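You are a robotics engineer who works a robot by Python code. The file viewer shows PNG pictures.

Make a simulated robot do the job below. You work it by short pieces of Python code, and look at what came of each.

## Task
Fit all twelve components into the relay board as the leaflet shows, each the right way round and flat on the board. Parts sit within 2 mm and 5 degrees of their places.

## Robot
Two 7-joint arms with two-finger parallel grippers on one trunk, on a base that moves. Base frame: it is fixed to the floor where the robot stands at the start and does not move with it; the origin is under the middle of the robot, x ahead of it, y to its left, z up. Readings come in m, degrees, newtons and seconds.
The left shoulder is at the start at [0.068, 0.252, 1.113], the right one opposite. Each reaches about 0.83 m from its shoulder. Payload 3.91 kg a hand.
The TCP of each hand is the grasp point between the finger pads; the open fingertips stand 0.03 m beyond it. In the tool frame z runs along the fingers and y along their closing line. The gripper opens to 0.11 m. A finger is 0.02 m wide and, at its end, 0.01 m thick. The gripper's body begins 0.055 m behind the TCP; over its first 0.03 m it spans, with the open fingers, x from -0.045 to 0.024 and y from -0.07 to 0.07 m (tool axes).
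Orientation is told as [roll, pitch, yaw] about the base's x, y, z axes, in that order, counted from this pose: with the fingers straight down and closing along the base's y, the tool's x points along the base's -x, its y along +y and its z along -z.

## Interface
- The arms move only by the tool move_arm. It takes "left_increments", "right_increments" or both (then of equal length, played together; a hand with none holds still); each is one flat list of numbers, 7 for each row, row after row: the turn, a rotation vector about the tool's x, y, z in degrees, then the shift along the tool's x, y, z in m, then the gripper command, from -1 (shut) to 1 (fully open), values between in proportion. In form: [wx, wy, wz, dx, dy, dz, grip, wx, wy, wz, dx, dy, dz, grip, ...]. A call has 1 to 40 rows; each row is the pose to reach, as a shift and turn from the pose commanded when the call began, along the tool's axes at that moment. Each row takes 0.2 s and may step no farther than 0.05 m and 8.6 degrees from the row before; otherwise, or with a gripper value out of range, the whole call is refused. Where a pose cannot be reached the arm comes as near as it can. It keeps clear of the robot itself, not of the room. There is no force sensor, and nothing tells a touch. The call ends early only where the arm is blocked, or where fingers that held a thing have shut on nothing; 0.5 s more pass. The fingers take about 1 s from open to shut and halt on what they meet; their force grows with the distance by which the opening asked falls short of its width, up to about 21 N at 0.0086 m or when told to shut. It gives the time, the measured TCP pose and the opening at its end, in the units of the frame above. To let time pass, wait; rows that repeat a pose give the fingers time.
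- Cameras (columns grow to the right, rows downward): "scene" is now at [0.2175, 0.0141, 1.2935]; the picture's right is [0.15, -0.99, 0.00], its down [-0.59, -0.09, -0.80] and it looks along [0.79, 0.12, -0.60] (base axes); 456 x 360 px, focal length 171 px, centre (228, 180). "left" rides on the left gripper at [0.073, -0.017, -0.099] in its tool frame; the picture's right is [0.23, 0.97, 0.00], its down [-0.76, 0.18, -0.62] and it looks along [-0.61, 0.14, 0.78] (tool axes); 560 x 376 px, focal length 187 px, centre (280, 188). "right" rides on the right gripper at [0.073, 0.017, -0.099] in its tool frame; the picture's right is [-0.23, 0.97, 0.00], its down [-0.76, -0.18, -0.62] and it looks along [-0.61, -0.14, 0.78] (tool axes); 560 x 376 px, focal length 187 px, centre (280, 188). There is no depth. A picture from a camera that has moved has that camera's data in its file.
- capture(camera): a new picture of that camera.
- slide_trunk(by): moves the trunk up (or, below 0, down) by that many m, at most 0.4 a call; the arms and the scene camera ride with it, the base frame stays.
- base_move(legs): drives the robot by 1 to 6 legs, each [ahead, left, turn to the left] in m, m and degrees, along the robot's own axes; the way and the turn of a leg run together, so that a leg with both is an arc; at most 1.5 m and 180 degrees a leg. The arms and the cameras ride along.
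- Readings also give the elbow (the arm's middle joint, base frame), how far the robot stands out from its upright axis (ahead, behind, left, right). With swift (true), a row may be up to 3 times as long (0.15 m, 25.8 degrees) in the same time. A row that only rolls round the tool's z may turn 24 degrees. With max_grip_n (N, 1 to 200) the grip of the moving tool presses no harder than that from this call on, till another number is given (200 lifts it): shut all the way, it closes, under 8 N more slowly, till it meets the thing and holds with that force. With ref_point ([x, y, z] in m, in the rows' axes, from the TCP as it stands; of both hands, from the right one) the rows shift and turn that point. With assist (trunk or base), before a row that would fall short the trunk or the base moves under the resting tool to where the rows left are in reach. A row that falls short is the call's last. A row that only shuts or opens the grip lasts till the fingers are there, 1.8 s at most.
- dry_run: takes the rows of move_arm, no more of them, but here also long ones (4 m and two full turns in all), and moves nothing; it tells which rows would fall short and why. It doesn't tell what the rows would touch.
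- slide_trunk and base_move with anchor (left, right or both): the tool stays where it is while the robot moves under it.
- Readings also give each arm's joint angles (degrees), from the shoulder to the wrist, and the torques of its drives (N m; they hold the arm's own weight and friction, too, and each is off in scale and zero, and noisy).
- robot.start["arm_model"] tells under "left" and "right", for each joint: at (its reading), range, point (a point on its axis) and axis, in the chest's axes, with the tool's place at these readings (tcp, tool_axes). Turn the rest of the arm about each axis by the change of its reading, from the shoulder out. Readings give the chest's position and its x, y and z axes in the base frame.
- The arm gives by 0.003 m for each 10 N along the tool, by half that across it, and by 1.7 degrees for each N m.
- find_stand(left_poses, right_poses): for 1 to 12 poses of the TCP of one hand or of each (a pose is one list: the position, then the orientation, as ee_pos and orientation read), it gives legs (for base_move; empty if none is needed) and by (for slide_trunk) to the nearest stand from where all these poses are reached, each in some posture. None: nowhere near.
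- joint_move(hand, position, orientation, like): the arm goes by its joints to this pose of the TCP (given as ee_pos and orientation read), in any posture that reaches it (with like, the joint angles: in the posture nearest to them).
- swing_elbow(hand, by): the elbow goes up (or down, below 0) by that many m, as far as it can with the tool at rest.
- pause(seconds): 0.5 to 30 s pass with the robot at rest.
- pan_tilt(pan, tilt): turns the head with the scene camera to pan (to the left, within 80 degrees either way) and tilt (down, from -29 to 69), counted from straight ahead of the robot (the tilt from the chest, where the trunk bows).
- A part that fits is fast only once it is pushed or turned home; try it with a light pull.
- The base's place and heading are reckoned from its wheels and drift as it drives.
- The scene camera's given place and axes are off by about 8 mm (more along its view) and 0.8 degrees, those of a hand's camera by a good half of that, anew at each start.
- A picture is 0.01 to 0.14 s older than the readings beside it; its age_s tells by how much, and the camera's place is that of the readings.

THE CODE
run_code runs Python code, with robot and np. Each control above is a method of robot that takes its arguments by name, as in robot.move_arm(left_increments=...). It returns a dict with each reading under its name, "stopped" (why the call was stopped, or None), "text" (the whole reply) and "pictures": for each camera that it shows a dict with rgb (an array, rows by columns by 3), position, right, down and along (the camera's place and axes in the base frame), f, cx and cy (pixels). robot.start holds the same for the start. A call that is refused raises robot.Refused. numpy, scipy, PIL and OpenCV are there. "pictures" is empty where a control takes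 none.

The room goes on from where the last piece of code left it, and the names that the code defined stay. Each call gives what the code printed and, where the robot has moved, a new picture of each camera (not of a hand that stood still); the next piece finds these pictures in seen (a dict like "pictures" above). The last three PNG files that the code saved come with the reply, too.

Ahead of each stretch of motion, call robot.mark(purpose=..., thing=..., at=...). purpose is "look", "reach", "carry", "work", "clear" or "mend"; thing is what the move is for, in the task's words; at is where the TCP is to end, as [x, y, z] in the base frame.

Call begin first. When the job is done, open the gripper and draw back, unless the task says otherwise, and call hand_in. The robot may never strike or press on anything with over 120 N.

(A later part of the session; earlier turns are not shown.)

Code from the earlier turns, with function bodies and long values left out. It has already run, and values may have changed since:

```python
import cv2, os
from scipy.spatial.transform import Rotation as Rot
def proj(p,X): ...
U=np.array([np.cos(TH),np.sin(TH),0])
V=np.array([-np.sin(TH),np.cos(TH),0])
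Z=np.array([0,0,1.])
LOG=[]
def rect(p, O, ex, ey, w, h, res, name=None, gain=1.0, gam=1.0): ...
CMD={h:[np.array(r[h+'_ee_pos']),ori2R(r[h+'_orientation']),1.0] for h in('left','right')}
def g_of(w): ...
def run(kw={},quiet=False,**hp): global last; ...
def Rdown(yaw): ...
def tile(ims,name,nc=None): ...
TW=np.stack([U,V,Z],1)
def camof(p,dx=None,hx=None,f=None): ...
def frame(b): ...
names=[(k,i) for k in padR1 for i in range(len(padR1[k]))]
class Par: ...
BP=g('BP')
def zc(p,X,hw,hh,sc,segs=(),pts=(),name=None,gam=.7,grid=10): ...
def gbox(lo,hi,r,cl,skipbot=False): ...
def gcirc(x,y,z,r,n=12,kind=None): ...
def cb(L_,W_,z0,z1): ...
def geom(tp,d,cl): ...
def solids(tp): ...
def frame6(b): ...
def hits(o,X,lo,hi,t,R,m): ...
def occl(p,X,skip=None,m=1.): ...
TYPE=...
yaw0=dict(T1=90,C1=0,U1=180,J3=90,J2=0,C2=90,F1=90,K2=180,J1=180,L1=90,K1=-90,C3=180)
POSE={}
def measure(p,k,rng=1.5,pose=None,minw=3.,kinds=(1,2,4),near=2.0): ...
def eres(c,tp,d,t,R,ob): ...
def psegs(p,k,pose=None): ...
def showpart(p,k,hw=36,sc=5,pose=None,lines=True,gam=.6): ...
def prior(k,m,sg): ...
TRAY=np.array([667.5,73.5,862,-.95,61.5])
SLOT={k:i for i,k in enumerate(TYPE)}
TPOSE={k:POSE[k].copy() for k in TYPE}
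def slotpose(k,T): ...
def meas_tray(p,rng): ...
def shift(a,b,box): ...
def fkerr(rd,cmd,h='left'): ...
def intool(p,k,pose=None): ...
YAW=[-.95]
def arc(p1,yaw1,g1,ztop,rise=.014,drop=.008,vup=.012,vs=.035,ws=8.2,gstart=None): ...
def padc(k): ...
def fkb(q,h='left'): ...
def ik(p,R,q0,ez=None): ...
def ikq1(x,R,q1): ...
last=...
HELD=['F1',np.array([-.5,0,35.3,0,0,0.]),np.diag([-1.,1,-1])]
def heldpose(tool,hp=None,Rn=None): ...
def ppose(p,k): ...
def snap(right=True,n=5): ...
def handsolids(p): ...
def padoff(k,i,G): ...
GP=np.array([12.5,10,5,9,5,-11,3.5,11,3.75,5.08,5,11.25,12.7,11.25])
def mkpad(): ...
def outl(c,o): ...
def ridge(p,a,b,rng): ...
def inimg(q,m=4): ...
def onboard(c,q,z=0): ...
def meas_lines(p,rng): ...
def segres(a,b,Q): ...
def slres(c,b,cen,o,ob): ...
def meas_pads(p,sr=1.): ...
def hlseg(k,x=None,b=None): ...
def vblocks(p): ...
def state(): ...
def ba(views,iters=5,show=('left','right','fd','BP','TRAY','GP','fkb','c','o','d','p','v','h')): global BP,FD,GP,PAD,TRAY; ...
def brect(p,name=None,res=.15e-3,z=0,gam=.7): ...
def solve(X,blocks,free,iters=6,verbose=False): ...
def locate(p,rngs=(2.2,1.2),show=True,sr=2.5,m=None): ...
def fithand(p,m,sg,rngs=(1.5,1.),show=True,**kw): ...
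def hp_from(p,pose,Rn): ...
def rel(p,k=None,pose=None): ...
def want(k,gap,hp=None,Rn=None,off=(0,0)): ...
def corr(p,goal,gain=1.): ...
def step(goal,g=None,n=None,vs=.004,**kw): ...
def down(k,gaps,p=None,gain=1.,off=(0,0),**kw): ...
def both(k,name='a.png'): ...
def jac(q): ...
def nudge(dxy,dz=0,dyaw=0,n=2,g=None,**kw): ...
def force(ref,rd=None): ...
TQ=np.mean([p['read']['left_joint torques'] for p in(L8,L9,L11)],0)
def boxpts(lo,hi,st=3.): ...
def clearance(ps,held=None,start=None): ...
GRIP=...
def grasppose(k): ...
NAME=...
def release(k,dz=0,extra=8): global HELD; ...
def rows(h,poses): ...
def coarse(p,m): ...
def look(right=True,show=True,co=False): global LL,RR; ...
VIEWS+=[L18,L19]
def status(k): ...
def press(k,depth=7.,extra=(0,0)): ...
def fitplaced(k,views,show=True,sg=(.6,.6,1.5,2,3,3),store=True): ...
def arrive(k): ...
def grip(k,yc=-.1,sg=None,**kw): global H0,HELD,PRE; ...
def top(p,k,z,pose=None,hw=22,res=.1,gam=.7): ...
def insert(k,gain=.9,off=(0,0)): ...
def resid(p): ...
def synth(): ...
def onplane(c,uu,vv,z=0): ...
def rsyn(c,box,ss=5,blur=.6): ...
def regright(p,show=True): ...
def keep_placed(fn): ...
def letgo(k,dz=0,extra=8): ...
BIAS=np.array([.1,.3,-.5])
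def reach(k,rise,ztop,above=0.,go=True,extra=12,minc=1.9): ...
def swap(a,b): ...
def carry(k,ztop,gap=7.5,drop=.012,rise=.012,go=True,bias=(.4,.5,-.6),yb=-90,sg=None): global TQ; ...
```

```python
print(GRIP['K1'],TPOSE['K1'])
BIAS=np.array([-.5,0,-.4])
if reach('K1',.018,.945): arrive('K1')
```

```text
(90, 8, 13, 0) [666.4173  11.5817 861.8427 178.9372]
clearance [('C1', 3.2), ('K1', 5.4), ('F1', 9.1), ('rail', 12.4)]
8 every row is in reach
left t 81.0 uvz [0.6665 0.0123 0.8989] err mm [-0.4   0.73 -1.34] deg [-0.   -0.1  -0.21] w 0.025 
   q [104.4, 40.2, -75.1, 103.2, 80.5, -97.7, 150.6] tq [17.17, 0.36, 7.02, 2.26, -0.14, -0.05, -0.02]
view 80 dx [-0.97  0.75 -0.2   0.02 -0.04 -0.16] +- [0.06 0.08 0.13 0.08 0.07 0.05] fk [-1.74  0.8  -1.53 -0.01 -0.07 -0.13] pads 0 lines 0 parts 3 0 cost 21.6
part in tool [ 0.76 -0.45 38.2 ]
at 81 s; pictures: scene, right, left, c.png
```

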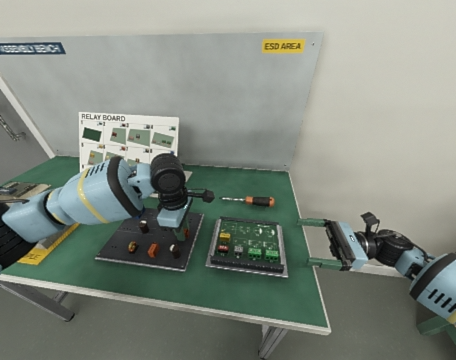

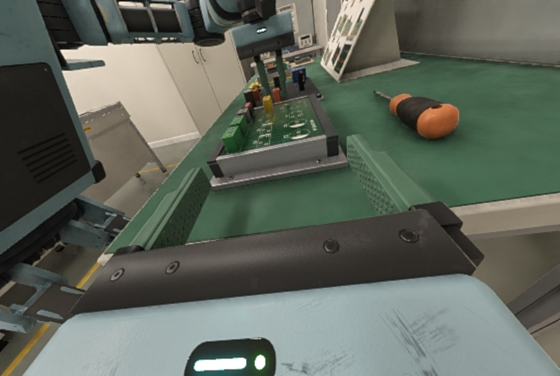

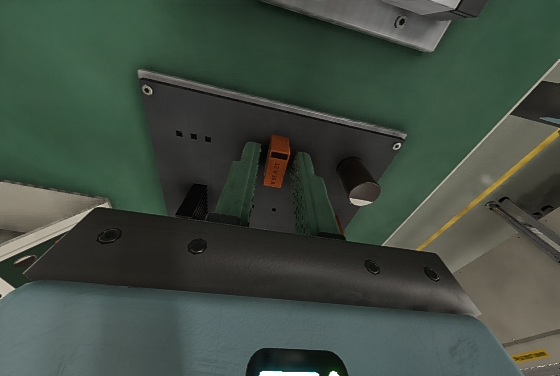

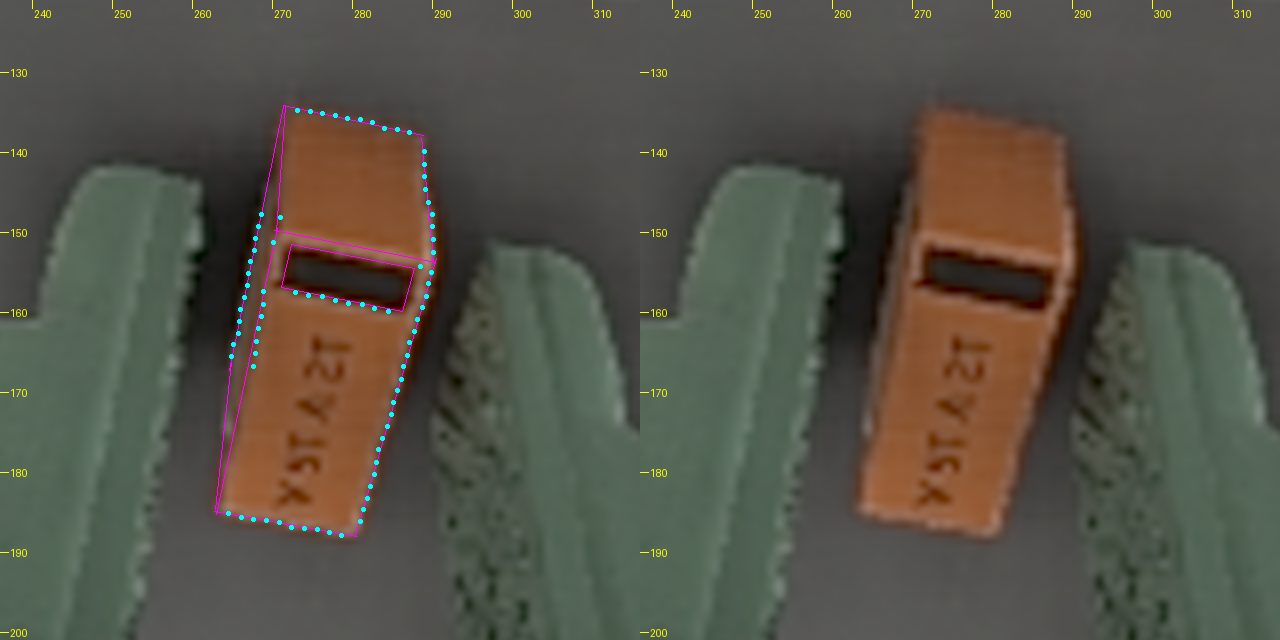

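```python
def holexy(k,i,T):
    t,R=frame(slotpose(k,T));return t+R[:,:2]@np.array(padoff(k,i,GP))*1e-3
def meas_holes(p):
    c=camof(p);p['TH']={}
    for k,i in names:
        if k in p['ontray'] or (p.get('held') and p['held'][0]==k and np.linalg.norm(ppose(p,k)[0]-frame6(TPOSE[k])[0])<.04): continue
        X=holexy(k,i,TRAY)
        if (X-c['position'])@c['along']<.03 or not inimg(proj(c,X),8) or occl(p,X[None]+Z*1e-4,None,4)[0] or np.linalg.norm(X-c['position'])>.23: continue
        a=rect(c,X-(U+V)*.00455,U,V,.0091,.0091,.0001).mean(2);bg=np.median(np.r_[a[0],a[-1],a[:,0],a[:,-1]]);lo=a.min()
        if lo>.55*bg: continue
        w=np.clip(((bg+lo)/2-a)/(bg-lo)*3+.5,0,1);yy,xx=np.mgrid[-45:46,-45:46]*1e-4
        if not 700<w.sum()<2300: continue
        p['TH'][SLOT[k],i]=proj(c,X+U*(w*xx).sum()/w.sum()+V*(w*yy).sum()/w.sum())
_mt=meas_tray
def meas_tray(p,rng):
    _mt(p,rng)
    if p['cam']=='left': meas_holes(p)
_vb=vblocks
def vblocks(p):
    Bk=_vb(p);inv={v:k for k,v in SLOT.items()}
    if p.get('TH'): Bk.append((lambda dx,hx,T:(proj(camof(p,dx,hx),np.array([holexy(inv[s_],i,T) for s_,i in p['TH']]))-np.array(list(p['TH'].values()))).ravel()/.15,[('v',p['id']),p['cam'],'TRAY'],1))
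    return Bk
inv={v:k for k,v in SLOT.items()}
for i in(48,58,70,80):
    p=LOG[i];meas_holes(p);print(i,{k:tuple((proj(camof(p),holexy(inv[k[0]],k[1],TRAY))-q).round(2).tolist()) for k,q in p['TH'].items()})
VIEWS.append(LOG[76])
keep_placed(lambda:ba(VIEWS,4,('left','BP','TRAY','d')));print(LL['dx'])
grip('K1')
```

```text
48 {(8, 0): (-0.3, 0.02), (8, 1): (-0.3, -0.21)}
58 {(6, 0): (0.18, -0.08), (6, 1): (0.1, 0.03)}
70 {(6, 0): (0.24, -0.37), (6, 1): (0.15, -0.37), (8, 0): (0.09, 0.21)}
80 {(3, 0): (-0.24, 0.17), (3, 1): (-0.4, 0.18), (3, 2): (-0.07, 0.1)}
cost 1557.215151232867
left [-3.81  3.48  6.1  -0.28  0.06  0.41] +- [0.15 0.13 0.39 0.03 0.03 0.07] 
BP [ 656.17 -174.02  879.24   -0.98] +- [0.69 0.69 0.78 0.05] 
TRAY [667.39  73.67 861.86  -0.99  61.98] +- [0.7  0.69 0.78 0.05 0.04] 
('d', 'fuse') [27.39 11.38 11.91 25.62  8.77 17.74  0.68] +- [0.4  0.41 0.81 1.12 1.61 1.13 0.3 ] 
('d', 'grey') [20.38 13.99 19.01  0.63  0.94  2.52] +- [0.17 0.12 0.12 0.16 0.07 0.04] 
('d', 'green') [30.64 13.99 18.91  0.73  1.11  2.48] +- [0.13 0.09 0.09 0.15 0.04 0.03] 
('d', 'yel') [25.9  12.16 19.59  0.74] +- [0.15 0.17 0.16 0.23] 
('d', 'relay') [ 28.99  13.1   24.9    0.72 -11.51   1.99   5.  ] +- [0.06 0.05 0.1  0.11 0.04 0.04 1.  ] 
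('d', 'choke') [25.17 15.57  3.42  0.26] +- [0.1  0.27 0.18 0.18] 
('d', 'tr') [ 41.67  34.81  31.69   1.41 -14.25 -10.73   3.31] +- [0.14 0.13 0.13 0.22 0.1  0.1  0.05] 
('d', 'hs') [34.47 11.74 37.53  0.19] +- [0.14 0.12 0.15 0.1 ] 
('d', 'cap') [20.9  35.08  4.56  0.61] +- [0.05 0.11 0.03 0.1 ] 
[-1.114   1.0236 -0.4414  0.0269 -0.0148 -0.0873]
left t 81.8 uvz [0.6662 0.0108 0.9001] err mm [-1.06 -0.74 -0.14] deg [-0.   -0.1  -0.21] w 0.0119 
   q [104.5, 40.0, -75.1, 103.1, 80.5, -97.7, 150.6] tq [17.49, 0.8, 7.52, 2.39, -0.12, 0.0, 0.01]
view 81 dx [-1.42 -0.15 -0.32 -0.01 -0.11 -0.08] +- [0.09 0.07 0.09 0.08 0.07 0.05] fk [-1.46 -0.24 -0.7  -0.01 -0.09 -0.18] pads 0 lines 0 parts 3 0 cost 19.2
from tray [-0.26 -0.32 38.1  -0.11 -0.01  0.01] pre [ 0.94 -0.47 37.98 -0.01  0.03 -0.  ]
in hand [ 0.71 -0.09 38.11 -0.01  0.1  -0.03] +- [0.09 0.11 0.08 0.15 0.18 0.29] n 39 cost 8.9
at 82 s; pictures: scene, left, b.png
```

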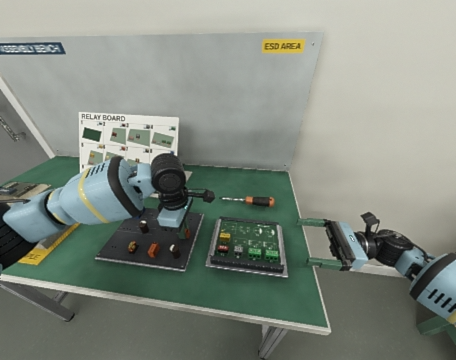

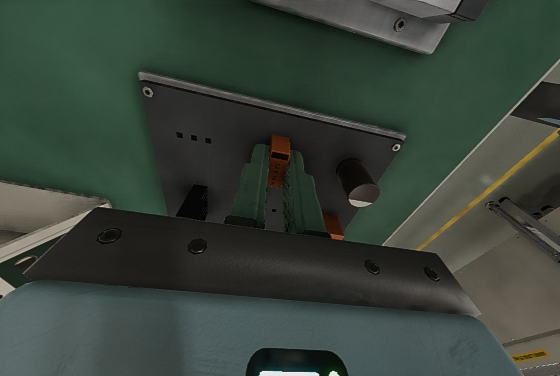

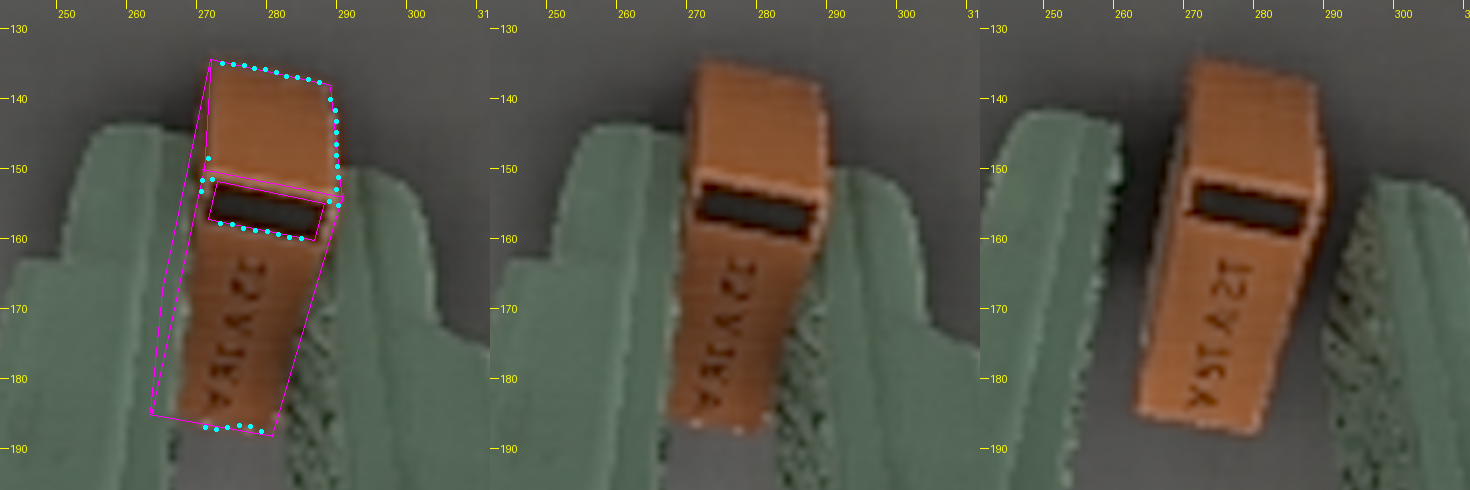

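```python
carry('K1',.957,drop=.015)
```

```text
clearance [('J2', 11.6), ('C1', 14.6), ('J3', 18.1), ('J1', 21.3)]
26 every row is in reach
left t 87.5 uvz [ 0.6549 -0.1986  0.9249] err mm [ 0.69 -0.37 -0.54] deg [-0.   -0.01  0.11] w 0.0119 
   q [112.8, 8.6, -81.7, 86.2, 83.4, -96.8, -13.4] tq [18.74, -0.65, 7.22, 2.27, -0.18, -0.03, 0.03]
view 82 dx [-0.02 -0.62 -0.44  0.1  -0.06  0.14] +- [0.05 0.05 0.08 0.05 0.06 0.02] fk [-0.08 -0.09 -0.46  0.02 -0.05  0.12] pads 10 lines 4 parts 0 4 cost 44.0
   REL [ 1.06 -0.36  7.66  0.06  0.1   0.14]
in hand [ 0.66 -0.09 38.1   0.    0.15 -0.03] +- [0.1  0.11 0.08 0.15 0.18 0.29] n 33 cost 4.1
   REL [ 1.12 -0.36  7.66  0.05  0.16  0.14]
at 87 s; pictures: scene, right, left, a.png
```

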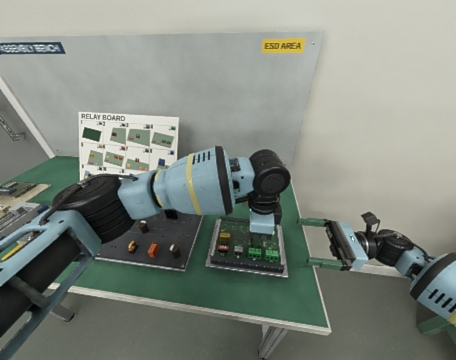

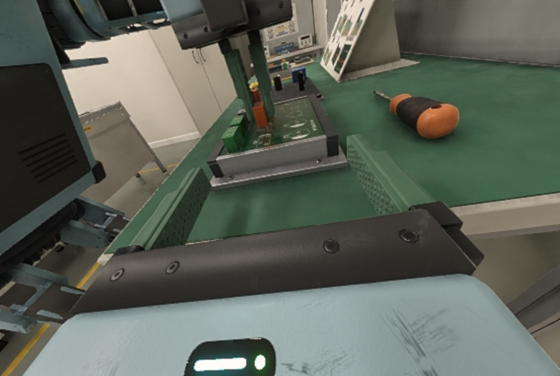

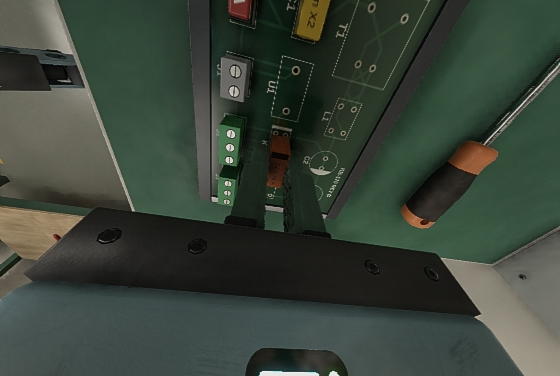

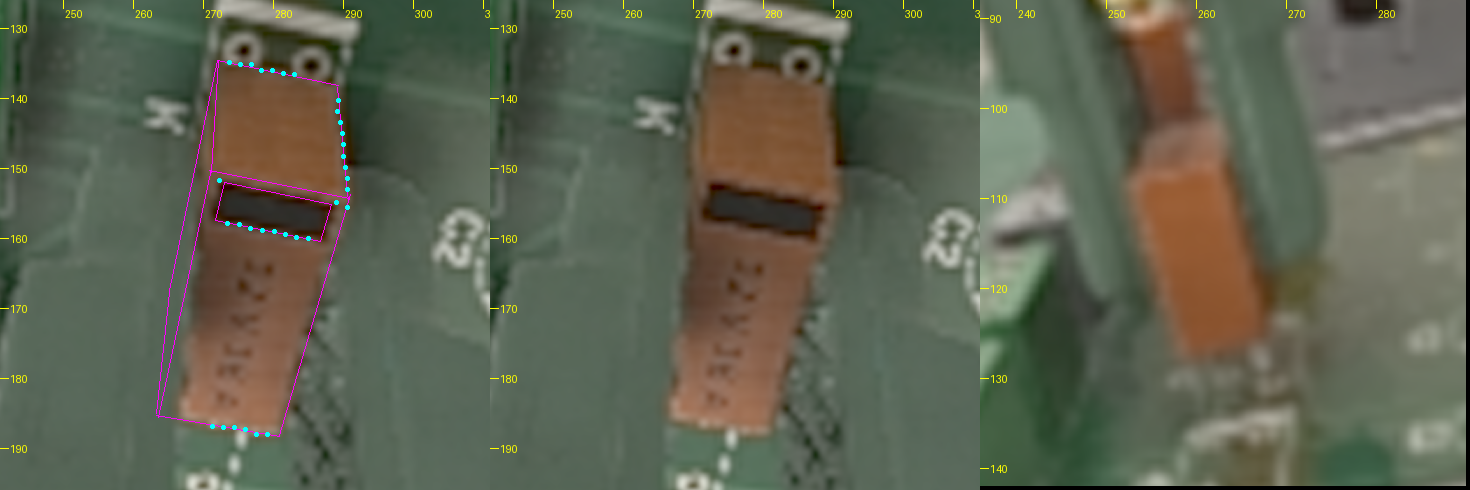

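```python
if insert('K1',gain=.85):
    press('K1',5)
    if rel(LL)[2]<.7: letgo('K1',4.3)
```

```text
left t 88.6 uvz [ 0.6555 -0.196   0.9192] err mm [ 0.86  1.15 -1.22] deg [ 0.14 -0.05  0.22] w 0.0119 
   q [112.3, 8.8, -81.9, 86.4, 83.0, -96.5, -13.5] tq [18.79, -0.89, 7.38, 1.85, -0.1, -0.04, -0.04]
view 84 dx [-0.18 -0.49 -0.31  0.26 -0.09  0.28] +- [0.04 0.05 0.08 0.05 0.06 0.02] fk [-0.23  0.29 -0.19  0.16 -0.07  0.2 ] pads 10 lines 4 parts 0 4 cost 56.7
   REL [-0.15 -0.14  2.77  0.04  0.17  0.16]
   force [ 0.1  0.  -0.3]
left t 89.4 uvz [ 0.6545 -0.1968  0.9182] err mm [-0.33  0.44  5.55] deg [ 0.24 -0.15  0.22] w 0.0119 
   q [112.0, 8.7, -82.1, 86.3, 82.6, -96.3, -13.5] tq [13.98, -1.42, 4.16, 1.55, -0.19, 0.15, -0.03]
view 86 dx [-0.42 -0.42  4.76  0.34 -0.21  0.29] +- [0.04 0.04 0.07 0.05 0.06 0.02] fk [-1.24 -0.13  5.29  0.25 -0.18  0.21] pads 10 lines 4 parts 0 4 cost 57.8
   REL [-0.12 -0.16  0.07  0.16  0.26  0.16]
   force [-0.3  1.2 10.4]
left t 90.3 uvz [ 0.6544 -0.1975  0.9175] err mm [-0.41 -0.26  0.55] deg [ 0.24 -0.05  0.22] w 0.0198 
   q [111.9, 8.7, -82.1, 86.3, 82.6, -96.3, -13.5] tq [18.11, -0.16, 7.56, 2.54, -0.14, -0.01, -0.04]
view 88 dx [-0.49 -0.54 -0.57  0.35 -0.11  0.26] +- [0.04 0.04 0.07 0.05 0.06 0.02] fk [-1.52 -0.41 -0.52  0.26 -0.06  0.21] pads 11 lines 4 parts 0 4 cost 59.5
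right 89 [ 1.33 -1.69 -1.17 -0.04 -0.09  0.04] fk [ 0.92  0.18 -3.15 -0.03  0.09  0.09] cost 758 1275
K1 placed [ 0.19 -0.22 -0.24  0.    0.   -0.67] +- [0.19 0.07 0.3  0.05 0.05 0.36]
K1 placed [ 0.06 -0.24 -0.    0.    0.   -0.66] +- [0.09 0.06 0.02 0.05 0.05 0.36]
at 90 s; pictures: scene, right, left, a.png, b.png
```

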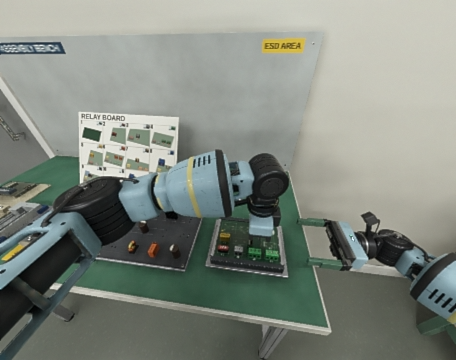

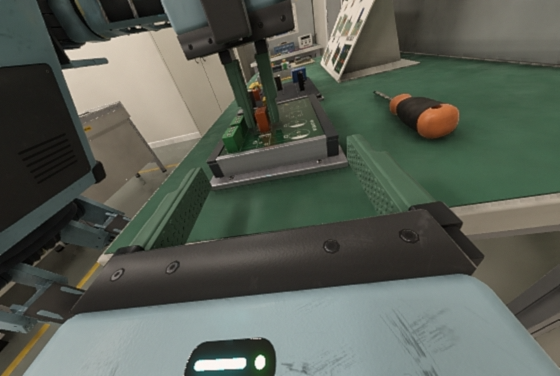

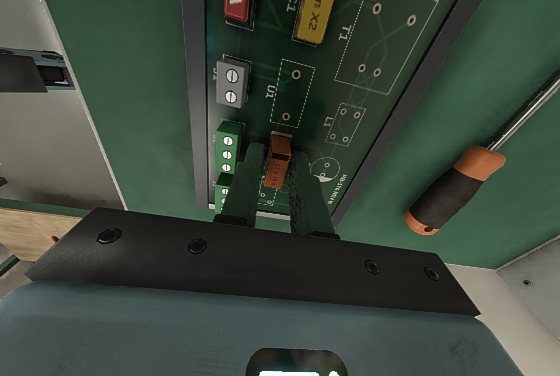

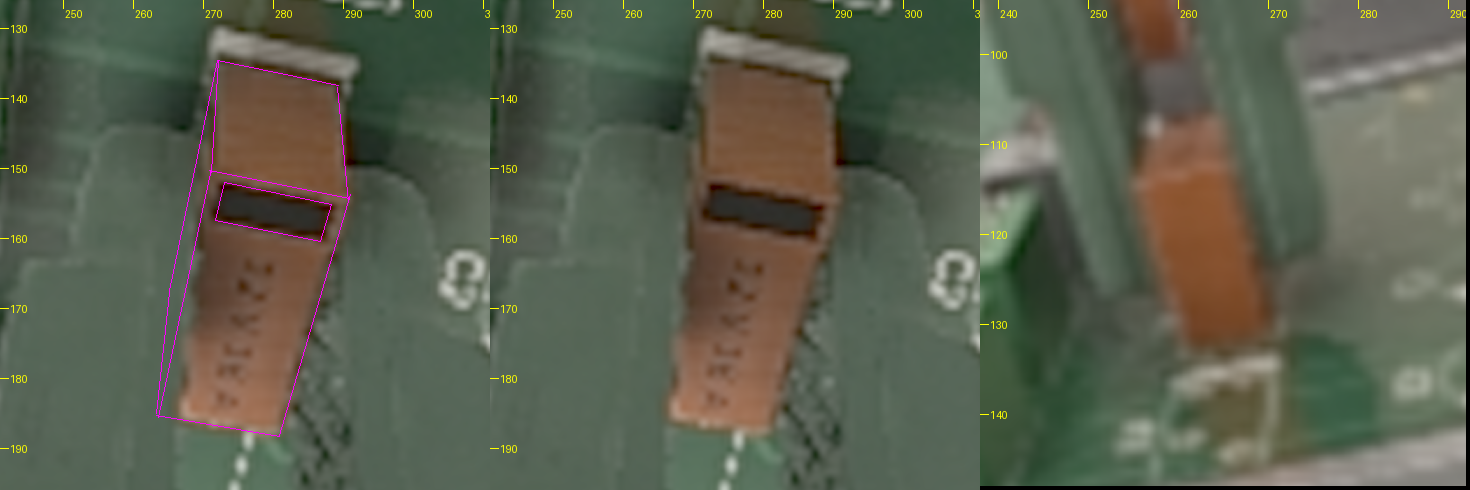

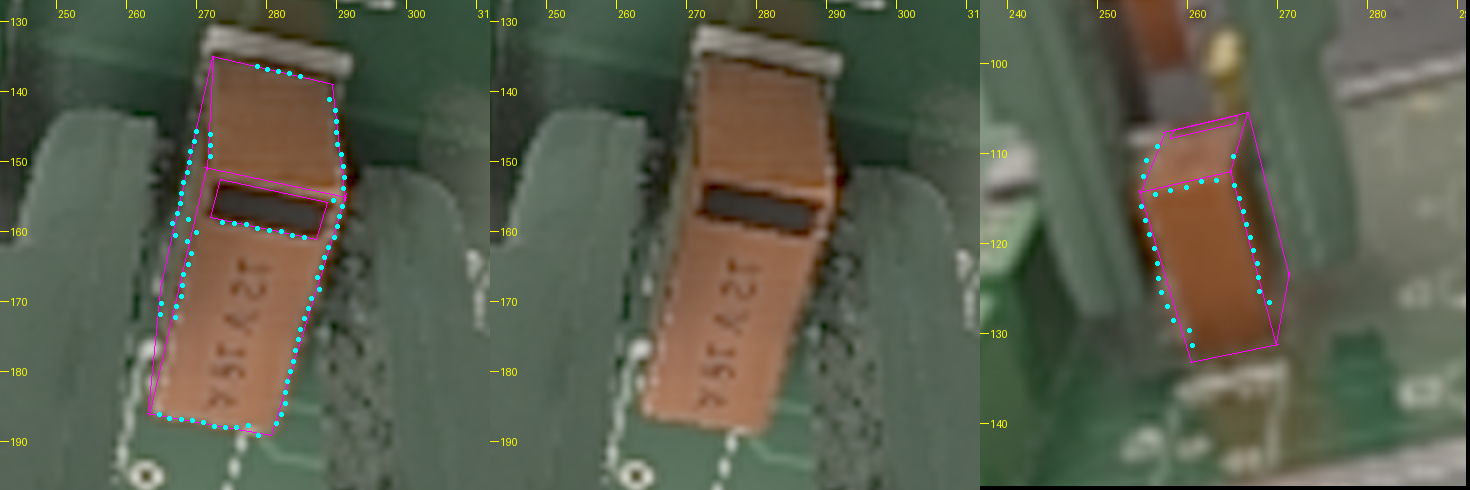

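```python
print(GRIP['K2'],TPOSE['K2'])
BIAS=np.array([-.2,.3,-.4])
if reach('K2',.021,.953): arrive('K2')
```

```text
(-180, 8, 13, 0) [605.3625  74.7264 861.8918 -91.0334]
clearance [('K1', 2.8), ('K2', 5.3), ('J2', 8.1), ('J3', 17.0)]
15 every row is in reach
left t 93.8 uvz [0.6069 0.0747 0.9018] err mm [1.38 0.29 1.51] deg [0.1  0.1  0.19] w 0.026 
   q [105.6, 55.6, -78.3, 118.2, 84.0, -94.3, -118.5] tq [14.34, 1.79, 6.84, 2.41, -0.22, -0.01, 0.02]
view 90 dx [-0.26  0.63  0.31 -0.02  0.08  0.19] +- [0.03 0.04 0.06 0.04 0.05 0.02] fk [0.39 0.37 0.96 0.1  0.17 0.16] pads 0 lines 0 parts 4 2 cost 42.8
part in tool [ 0.12  0.32 38.71]
at 94 s; pictures: scene, right, left, c.png
```

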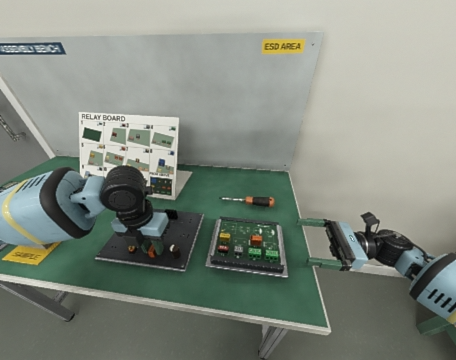

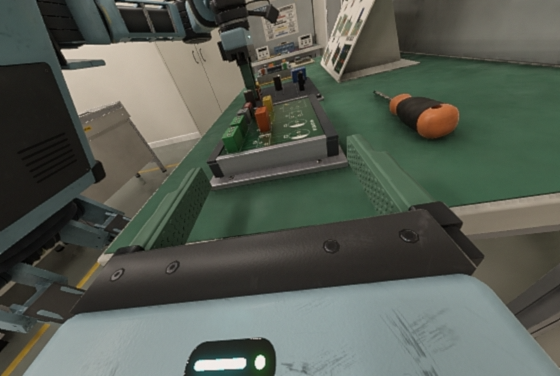

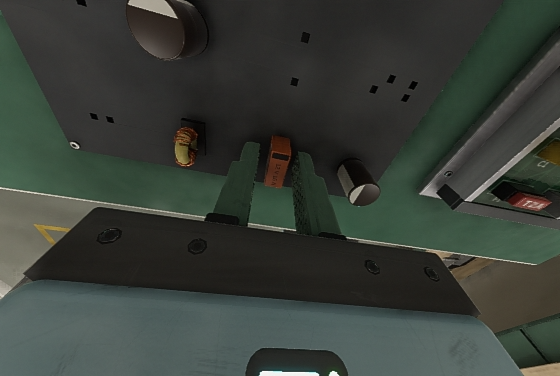

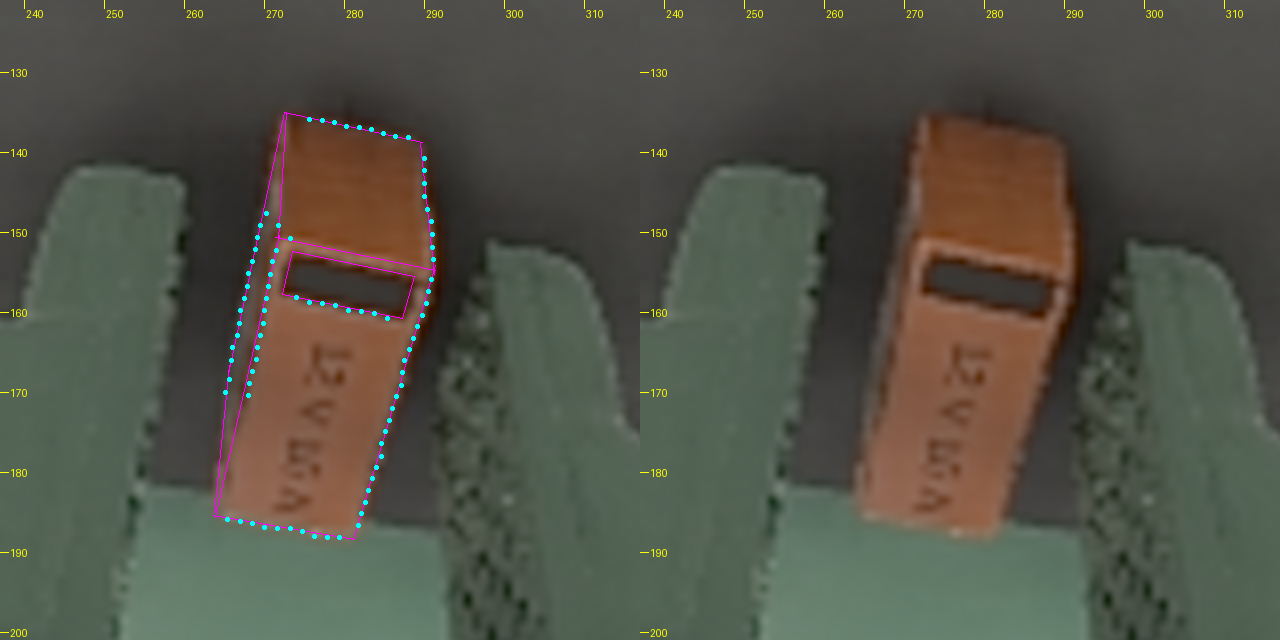

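```python
grip('K2')
if abs(last['left_width']-.012)<.001: carry('K2',.962,drop=.02,bias=(.2,0,-.4))
```

```text
left t 94.3 uvz [0.6069 0.0737 0.9005] err mm [ 1.32 -0.48  0.21] deg [0.1  0.1  0.19] w 0.0119 
   q [105.6, 55.4, -78.3, 118.2, 83.9, -94.3, -118.3] tq [14.63, 0.92, 7.01, 1.69, -0.12, -0.1, -0.01]
view 91 dx [-0.39 -0.16  0.1   0.03  0.05  0.19] +- [0.03 0.05 0.06 0.04 0.05 0.02] fk [ 0.13 -0.55  0.56  0.11  0.12  0.17] pads 0 lines 0 parts 3 2 cost 35.3
from tray [ 0.22 -0.69 38.5  -0.02  0.05  0.23] pre [ 0.12  0.32 38.71  0.02  0.08  0.23]
in hand [ 0.18 -0.17 38.51  0.01  0.15 -0.07] +- [0.1  0.1  0.08 0.14 0.18 0.29] n 38 cost 7.6
clearance [('K1', 7.7), ('rail', 8.3), ('J3', 11.5), ('C1', 19.2)]
16 every row is in reach
left t 98.0 uvz [ 0.6546 -0.2386  0.9261] err mm [ 0.76 -1.31  0.45] deg [-0.05 -0.08  0.05] w 0.0118 
   q [113.2, 1.7, -82.5, 79.2, 83.2, -96.0, -13.5] tq [18.69, -0.4, 6.72, 2.06, -0.03, -0.03, -0.01]
view 92 dx [-0.21 -2.21  0.17  0.1   0.    0.1 ] +- [0.06 0.06 0.11 0.07 0.07 0.02] fk [ 0.34 -1.41  0.13  0.01 -0.03  0.05] pads 7 lines 3 parts 0 4 cost 47.6
   REL [ 2.15 -0.37  8.07 -0.    0.1   0.1 ]
in hand [ 0.17 -0.13 38.51  0.02  0.23 -0.06] +- [0.1  0.11 0.08 0.15 0.18 0.29] n 36 cost 6.8
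   REL [ 2.16 -0.34  8.07 -0.01  0.18  0.09]
at 98 s; pictures: scene, right, left, b.png, a.png
```

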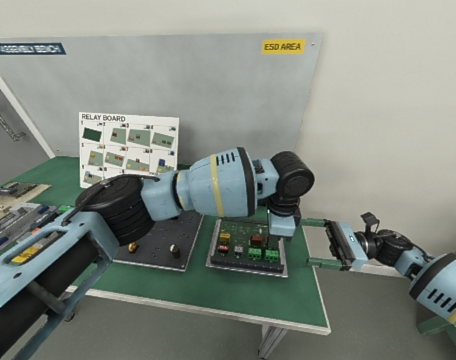

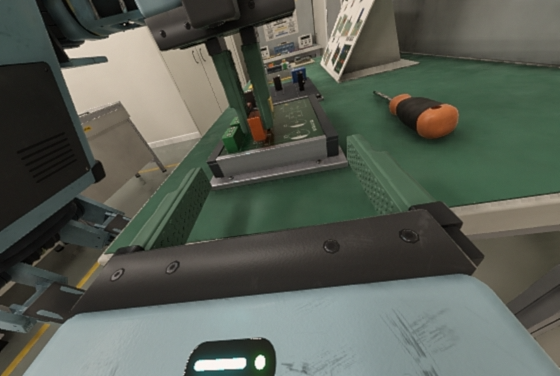

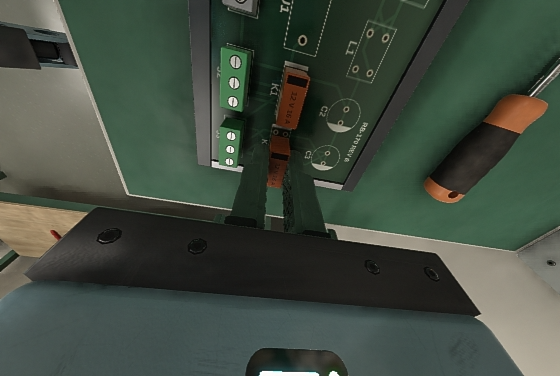

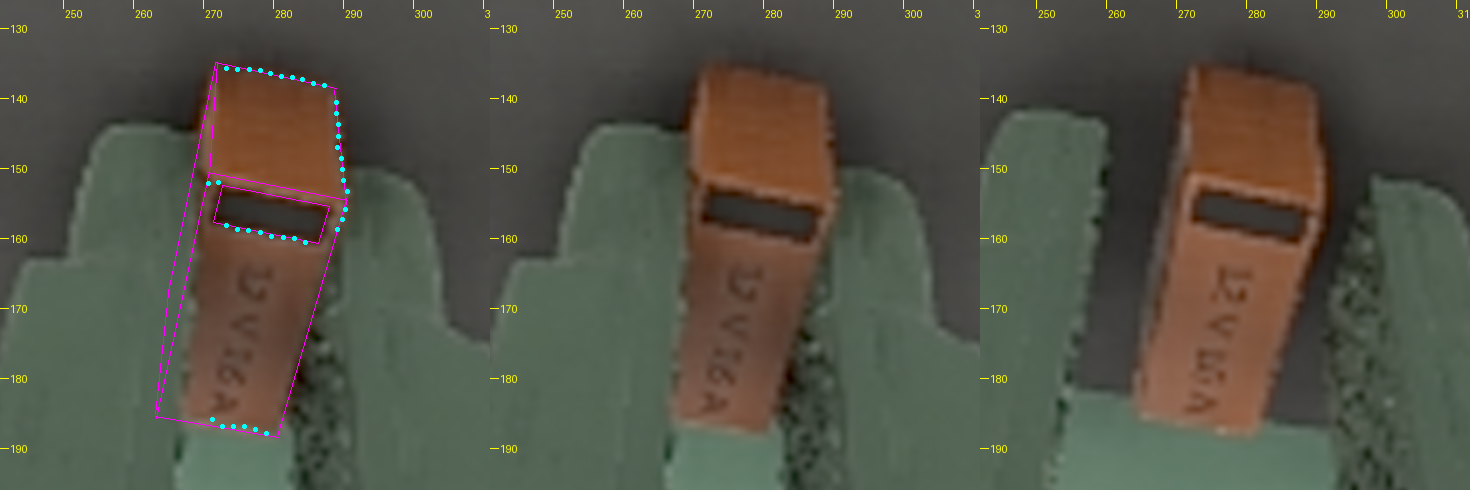

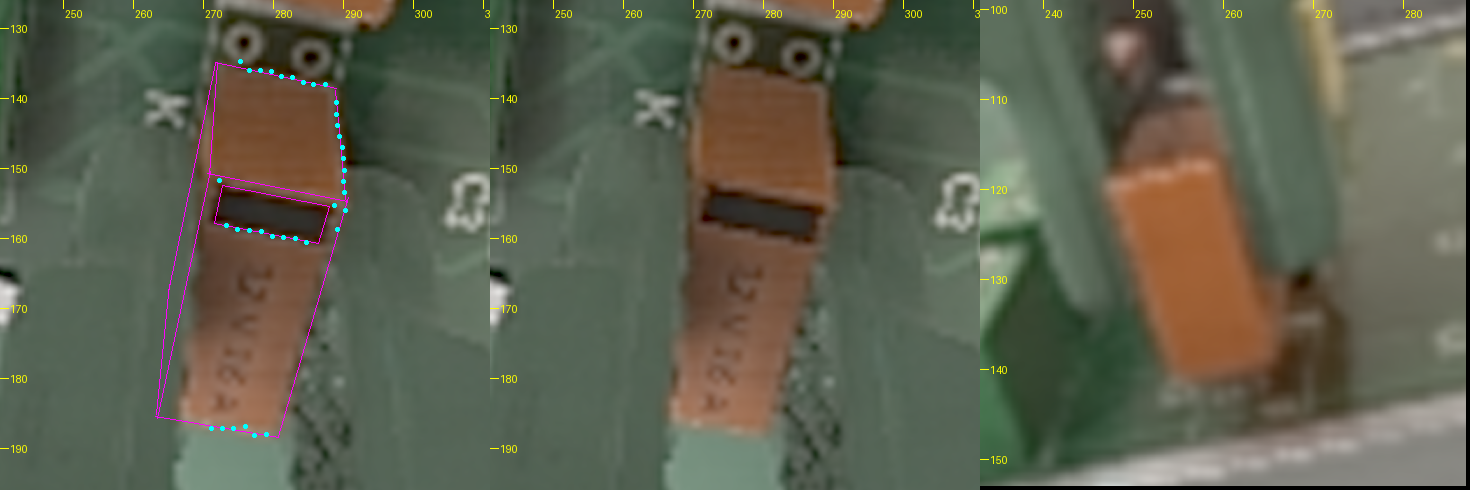

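```python
if insert('K2',gain=.78):
    press('K2',5)
    if rel(LL)[2]<.7: letgo('K2',4.3)
```

```text
left t 99.2 uvz [ 0.6538 -0.2353  0.9205] err mm [-0.36  0.21  0.19] deg [-0.09 -0.17  0.01] w 0.0118 
   q [112.5, 2.5, -82.7, 80.0, 82.7, -95.4, -13.7] tq [18.7, 0.78, 6.42, 1.9, -0.27, -0.57, 0.01]
view 94 dx [-0.2  -1.29  0.29  0.   -0.06  0.06] +- [0.05 0.05 0.1  0.07 0.07 0.02] fk [-0.62  0.21  0.07 -0.05 -0.08 -0.01] pads 7 lines 3 parts 0 4 cost 49.1
   REL [-0.38  0.    2.86  0.06 -0.08 -0.02]
   force [-0.3 -2.9 -0.2]
left t 100.0 uvz [ 0.6534 -0.2363  0.9192] err mm [-0.72 -0.44  6.74] deg [ 0.01 -0.27  0.01] w 0.0118 
   q [112.3, 2.4, -82.8, 79.9, 82.3, -95.2, -13.6] tq [13.25, -0.2, 2.58, 1.37, -0.15, -0.46, -0.02]
view 96 dx [-0.56 -0.94  5.56  0.05 -0.23  0.09] +- [0.05 0.05 0.1  0.07 0.06 0.02] fk [-1.39 -0.12  5.51 -0.02 -0.26  0.05] pads 7 lines 3 parts 0 4 cost 53.6
   REL [-0.38 -0.25  0.27  0.23 -0.03  0.01]
   force [ 0.2 -1.8 12.1]
left t 101.0 uvz [ 0.6554 -0.2357  0.9153] err mm [ 1.2   0.2  -1.46] deg [ 0.01 -0.17  0.01] w 0.0199 
   q [112.2, 2.4, -82.9, 79.8, 82.3, -95.2, -13.8] tq [19.36, -0.85, 7.39, 1.78, -0.06, -0.13, -0.04]
view 98 dx [ 0.25 -0.5  -0.73  0.11 -0.13  0.09] +- [0.05 0.05 0.1  0.07 0.07 0.02] fk [-0.31  0.05 -0.49  0.04 -0.13 -0.  ] pads 7 lines 3 parts 0 4 cost 57.4
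right 99 [ 1.2  -2.76 -0.24 -0.16  0.23  0.01] fk [ 1.57 -1.23  0.2  -0.04 -0.09  0.  ] cost 273 889
K2 placed [-0.58 -0.53  0.72  0.    0.   -1.18] +- [0.17 0.06 0.21 0.05 0.05 0.37]
K2 placed [-0.11 -0.43  0.    0.01  0.   -1.41] +- [0.1  0.06 0.02 0.05 0.05 0.37]
at 101 s; pictures: scene, right, left, a.png, b.png
```

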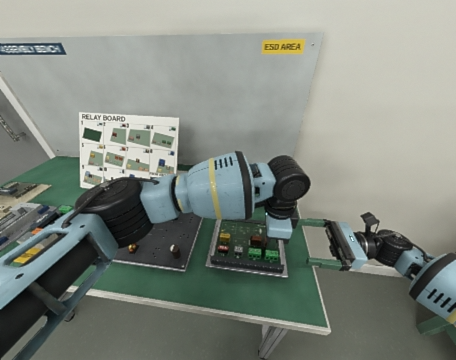

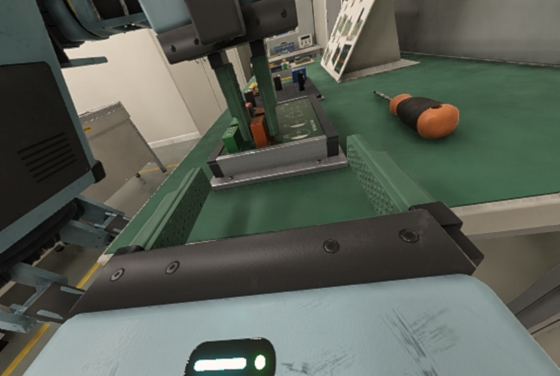

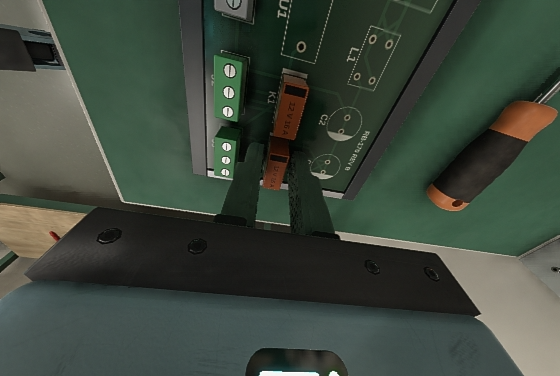

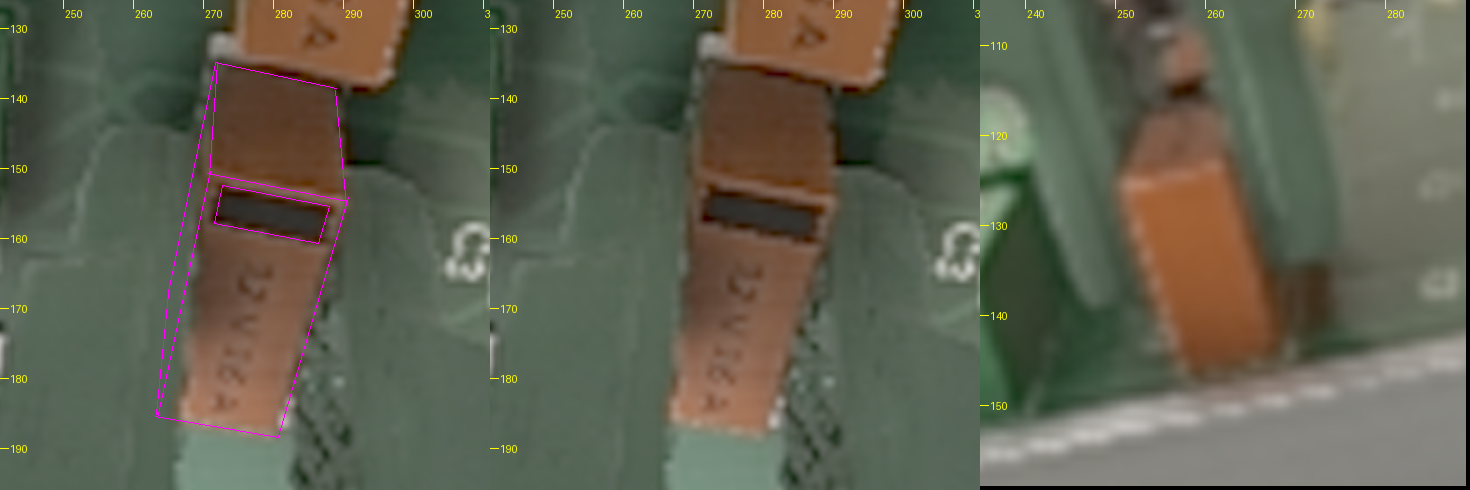

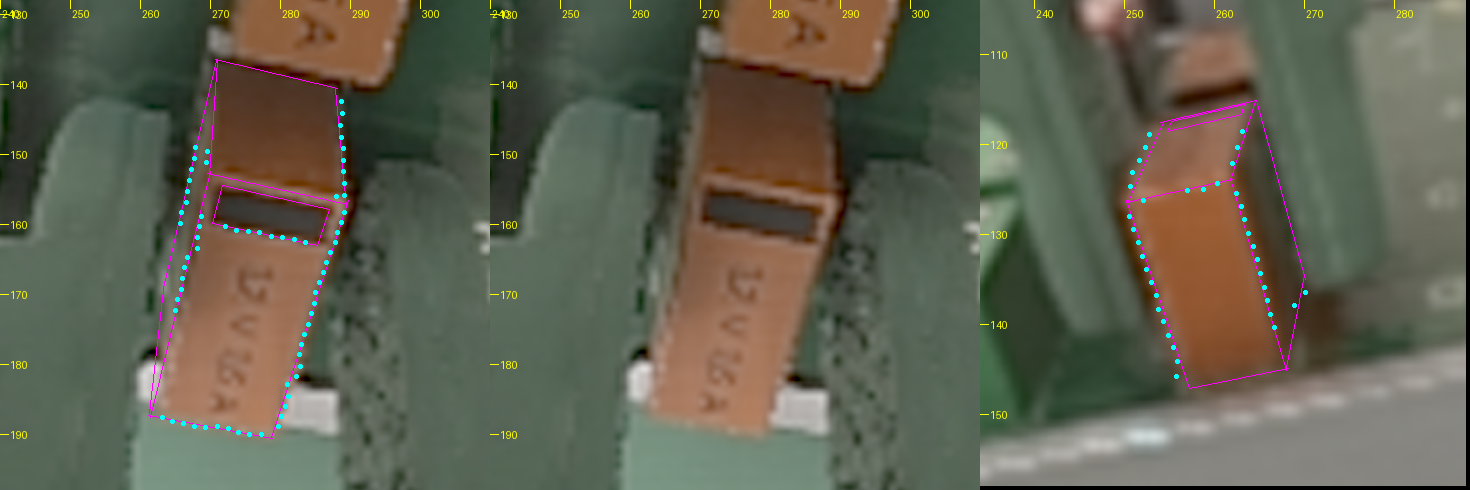

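```python
GRIP['L1']=(0,8,14,0)
for k,ids in(('J1',(50,56,60,72,78,82)),('J2',(60,68,78,82,88,92)),('J3',(68,88,92,98)),('K1',(88,92,98)),('C1',(78,82,88))): fitplaced(k,[LOG[i] for i in ids],sg=(1,1,1,2,1,1),store=False);fitplaced(k,[LOG[i] for i in ids],sg=(1,1,.02,2,.05,.05),show=False)
if reach('L1',.021,.955): arrive('L1')
```

```text
J1 placed [ 0.19 -0.1   0.16  0.01 -0.01 -0.15] +- [0.04 0.06 0.05 0.21 0.14 0.17]
J2 placed [-0.29 -0.19  0.15  0.42  0.42 -0.07] +- [0.05 0.04 0.05 0.12 0.17 0.1 ]
J3 placed [ 0.21  0.03  0.45  0.66  0.06 -0.32] +- [0.1  0.07 0.14 0.24 0.25 0.18]
K1 placed [-0.27 -0.17  0.45 -0.02  0.14  0.21] +- [0.06 0.05 0.18 0.16 0.18 0.17]
C1 placed [-0.05 -0.16  0.42  0.04  0.61 -0.01] +- [0.18 0.06 0.19 0.19 0.59 0.3 ]
clearance [('K2', 2.4), ('L1', 6.5), ('J3', 7.9), ('K1', 13.3)]
16 every row is in reach
left t 104.6 uvz [0.6072 0.1368 0.9011] err mm [0.25 0.42 0.79] deg [ 0.    0.1  -0.11] w 0.026 
   q [103.6, 64.3, -75.9, 117.0, 84.5, -93.4, 51.3] tq [13.12, 2.65, 6.8, 2.3, -0.11, -0.01, -0.06]
view 100 dx [-0.25  1.25  0.01  0.01  0.18 -0.14] +- [0.07 0.07 0.09 0.05 0.06 0.03] fk [-1.35  0.64  0.69  0.03  0.17 -0.14] pads 0 lines 0 parts 3 0 cost 25.3
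part in tool [-0.18 -0.95 38.41]
at 105 s; pictures: scene, right, left, c.png
```

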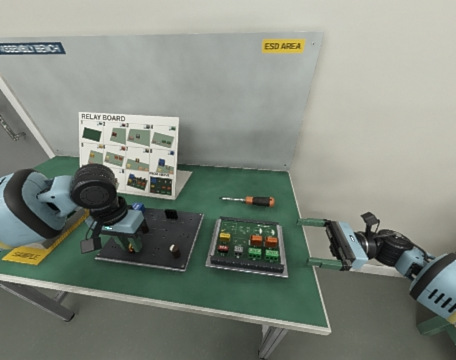

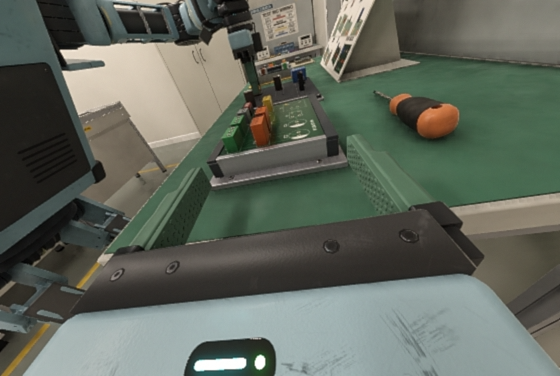

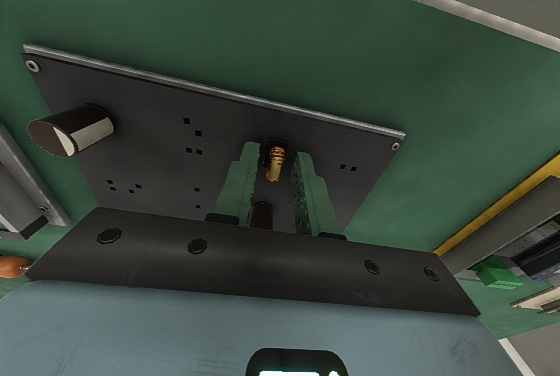

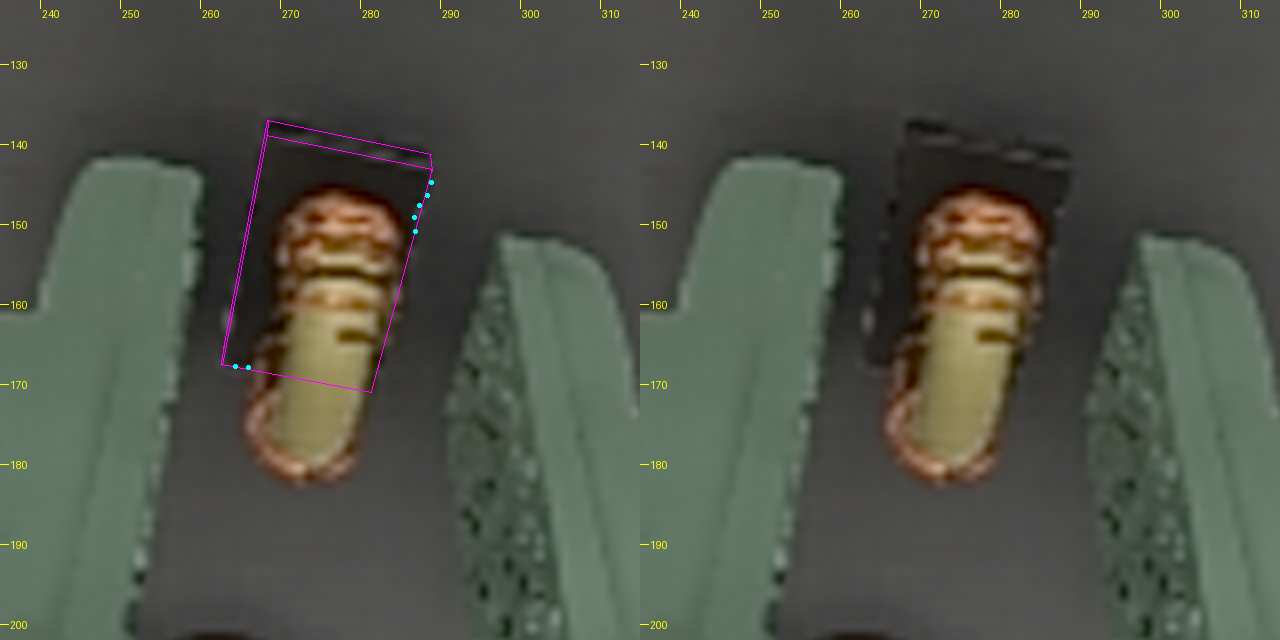

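```python
grip('L1')
def track(a,b,box,init=(0,0),sr=3):
    x0,y0,x1,y1=box;K=10
    def g(p,bx):
        xs=(bx[0]+(np.arange(int((bx[2]-bx[0])*K))+.5)/K-.5).astype(np.float32);ys=(bx[1]+(np.arange(int((bx[3]-bx[1])*K))+.5)/K-.5).astype(np.float32)
        return np.sqrt(np.maximum(cv2.remap(p['img'].astype(np.float32),*np.meshgrid(xs,ys),cv2.INTER_CUBIC),1))
    cc=cv2.matchTemplate(g(b,(x0-sr+init[0],y0-sr+init[1],x1+sr+init[0],y1+sr+init[1])),g(a,box),cv2.TM_CCOEFF_NORMED);j,i=np.unravel_index(cc.argmax(),cc.shape)
    return np.array([i/K-sr+init[0],j/K-sr+init[1]]),round(float(cc.max()),2)
for bx in((271,144,284,152),(271,152,283,168),(269,172,278,184),(269,135,290,144)): print(bx,track(PRE,LL,bx))
```

```text
left t 105.6 uvz [0.6083 0.1366 0.8998] err mm [ 1.35  1.   -0.51] deg [ 0.    0.1  -0.11] w 0.0089 
   q [103.6, 64.1, -75.9, 117.0, 84.5, -93.4, 51.5] tq [13.24, 2.16, 6.95, 1.56, -0.04, -0.15, -0.03]
view 101 dx [-0.16  1.05 -0.08 -0.    0.2  -0.14] +- [0.07 0.08 0.09 0.05 0.07 0.04] fk [-0.38  0.61  0.24  0.01  0.17 -0.14] pads 0 lines 0 parts 2 0 cost 24.6
from tray [-0.11  0.02 38.32 -0.01 -0.2  -0.11] pre [-0.18 -0.95 38.41  0.01 -0.18 -0.11]
in hand [-0.11 -0.1  38.32  0.   -0.2   0.  ] +- [1.   0.25 0.08 0.15 0.2  0.3 ] n 0 cost 0.0
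(271, 144, 284, 152) (array([1. , 0.2]), 0.9)
(271, 152, 283, 168) (array([1.2, 0.3]), 0.86)
(269, 172, 278, 184) (array([ 2.2, -0.5]), 0.56)
(269, 135, 290, 144) (array([0.2, 0. ]), 0.95)
at 106 s; pictures: scene, right, left, b.png
```

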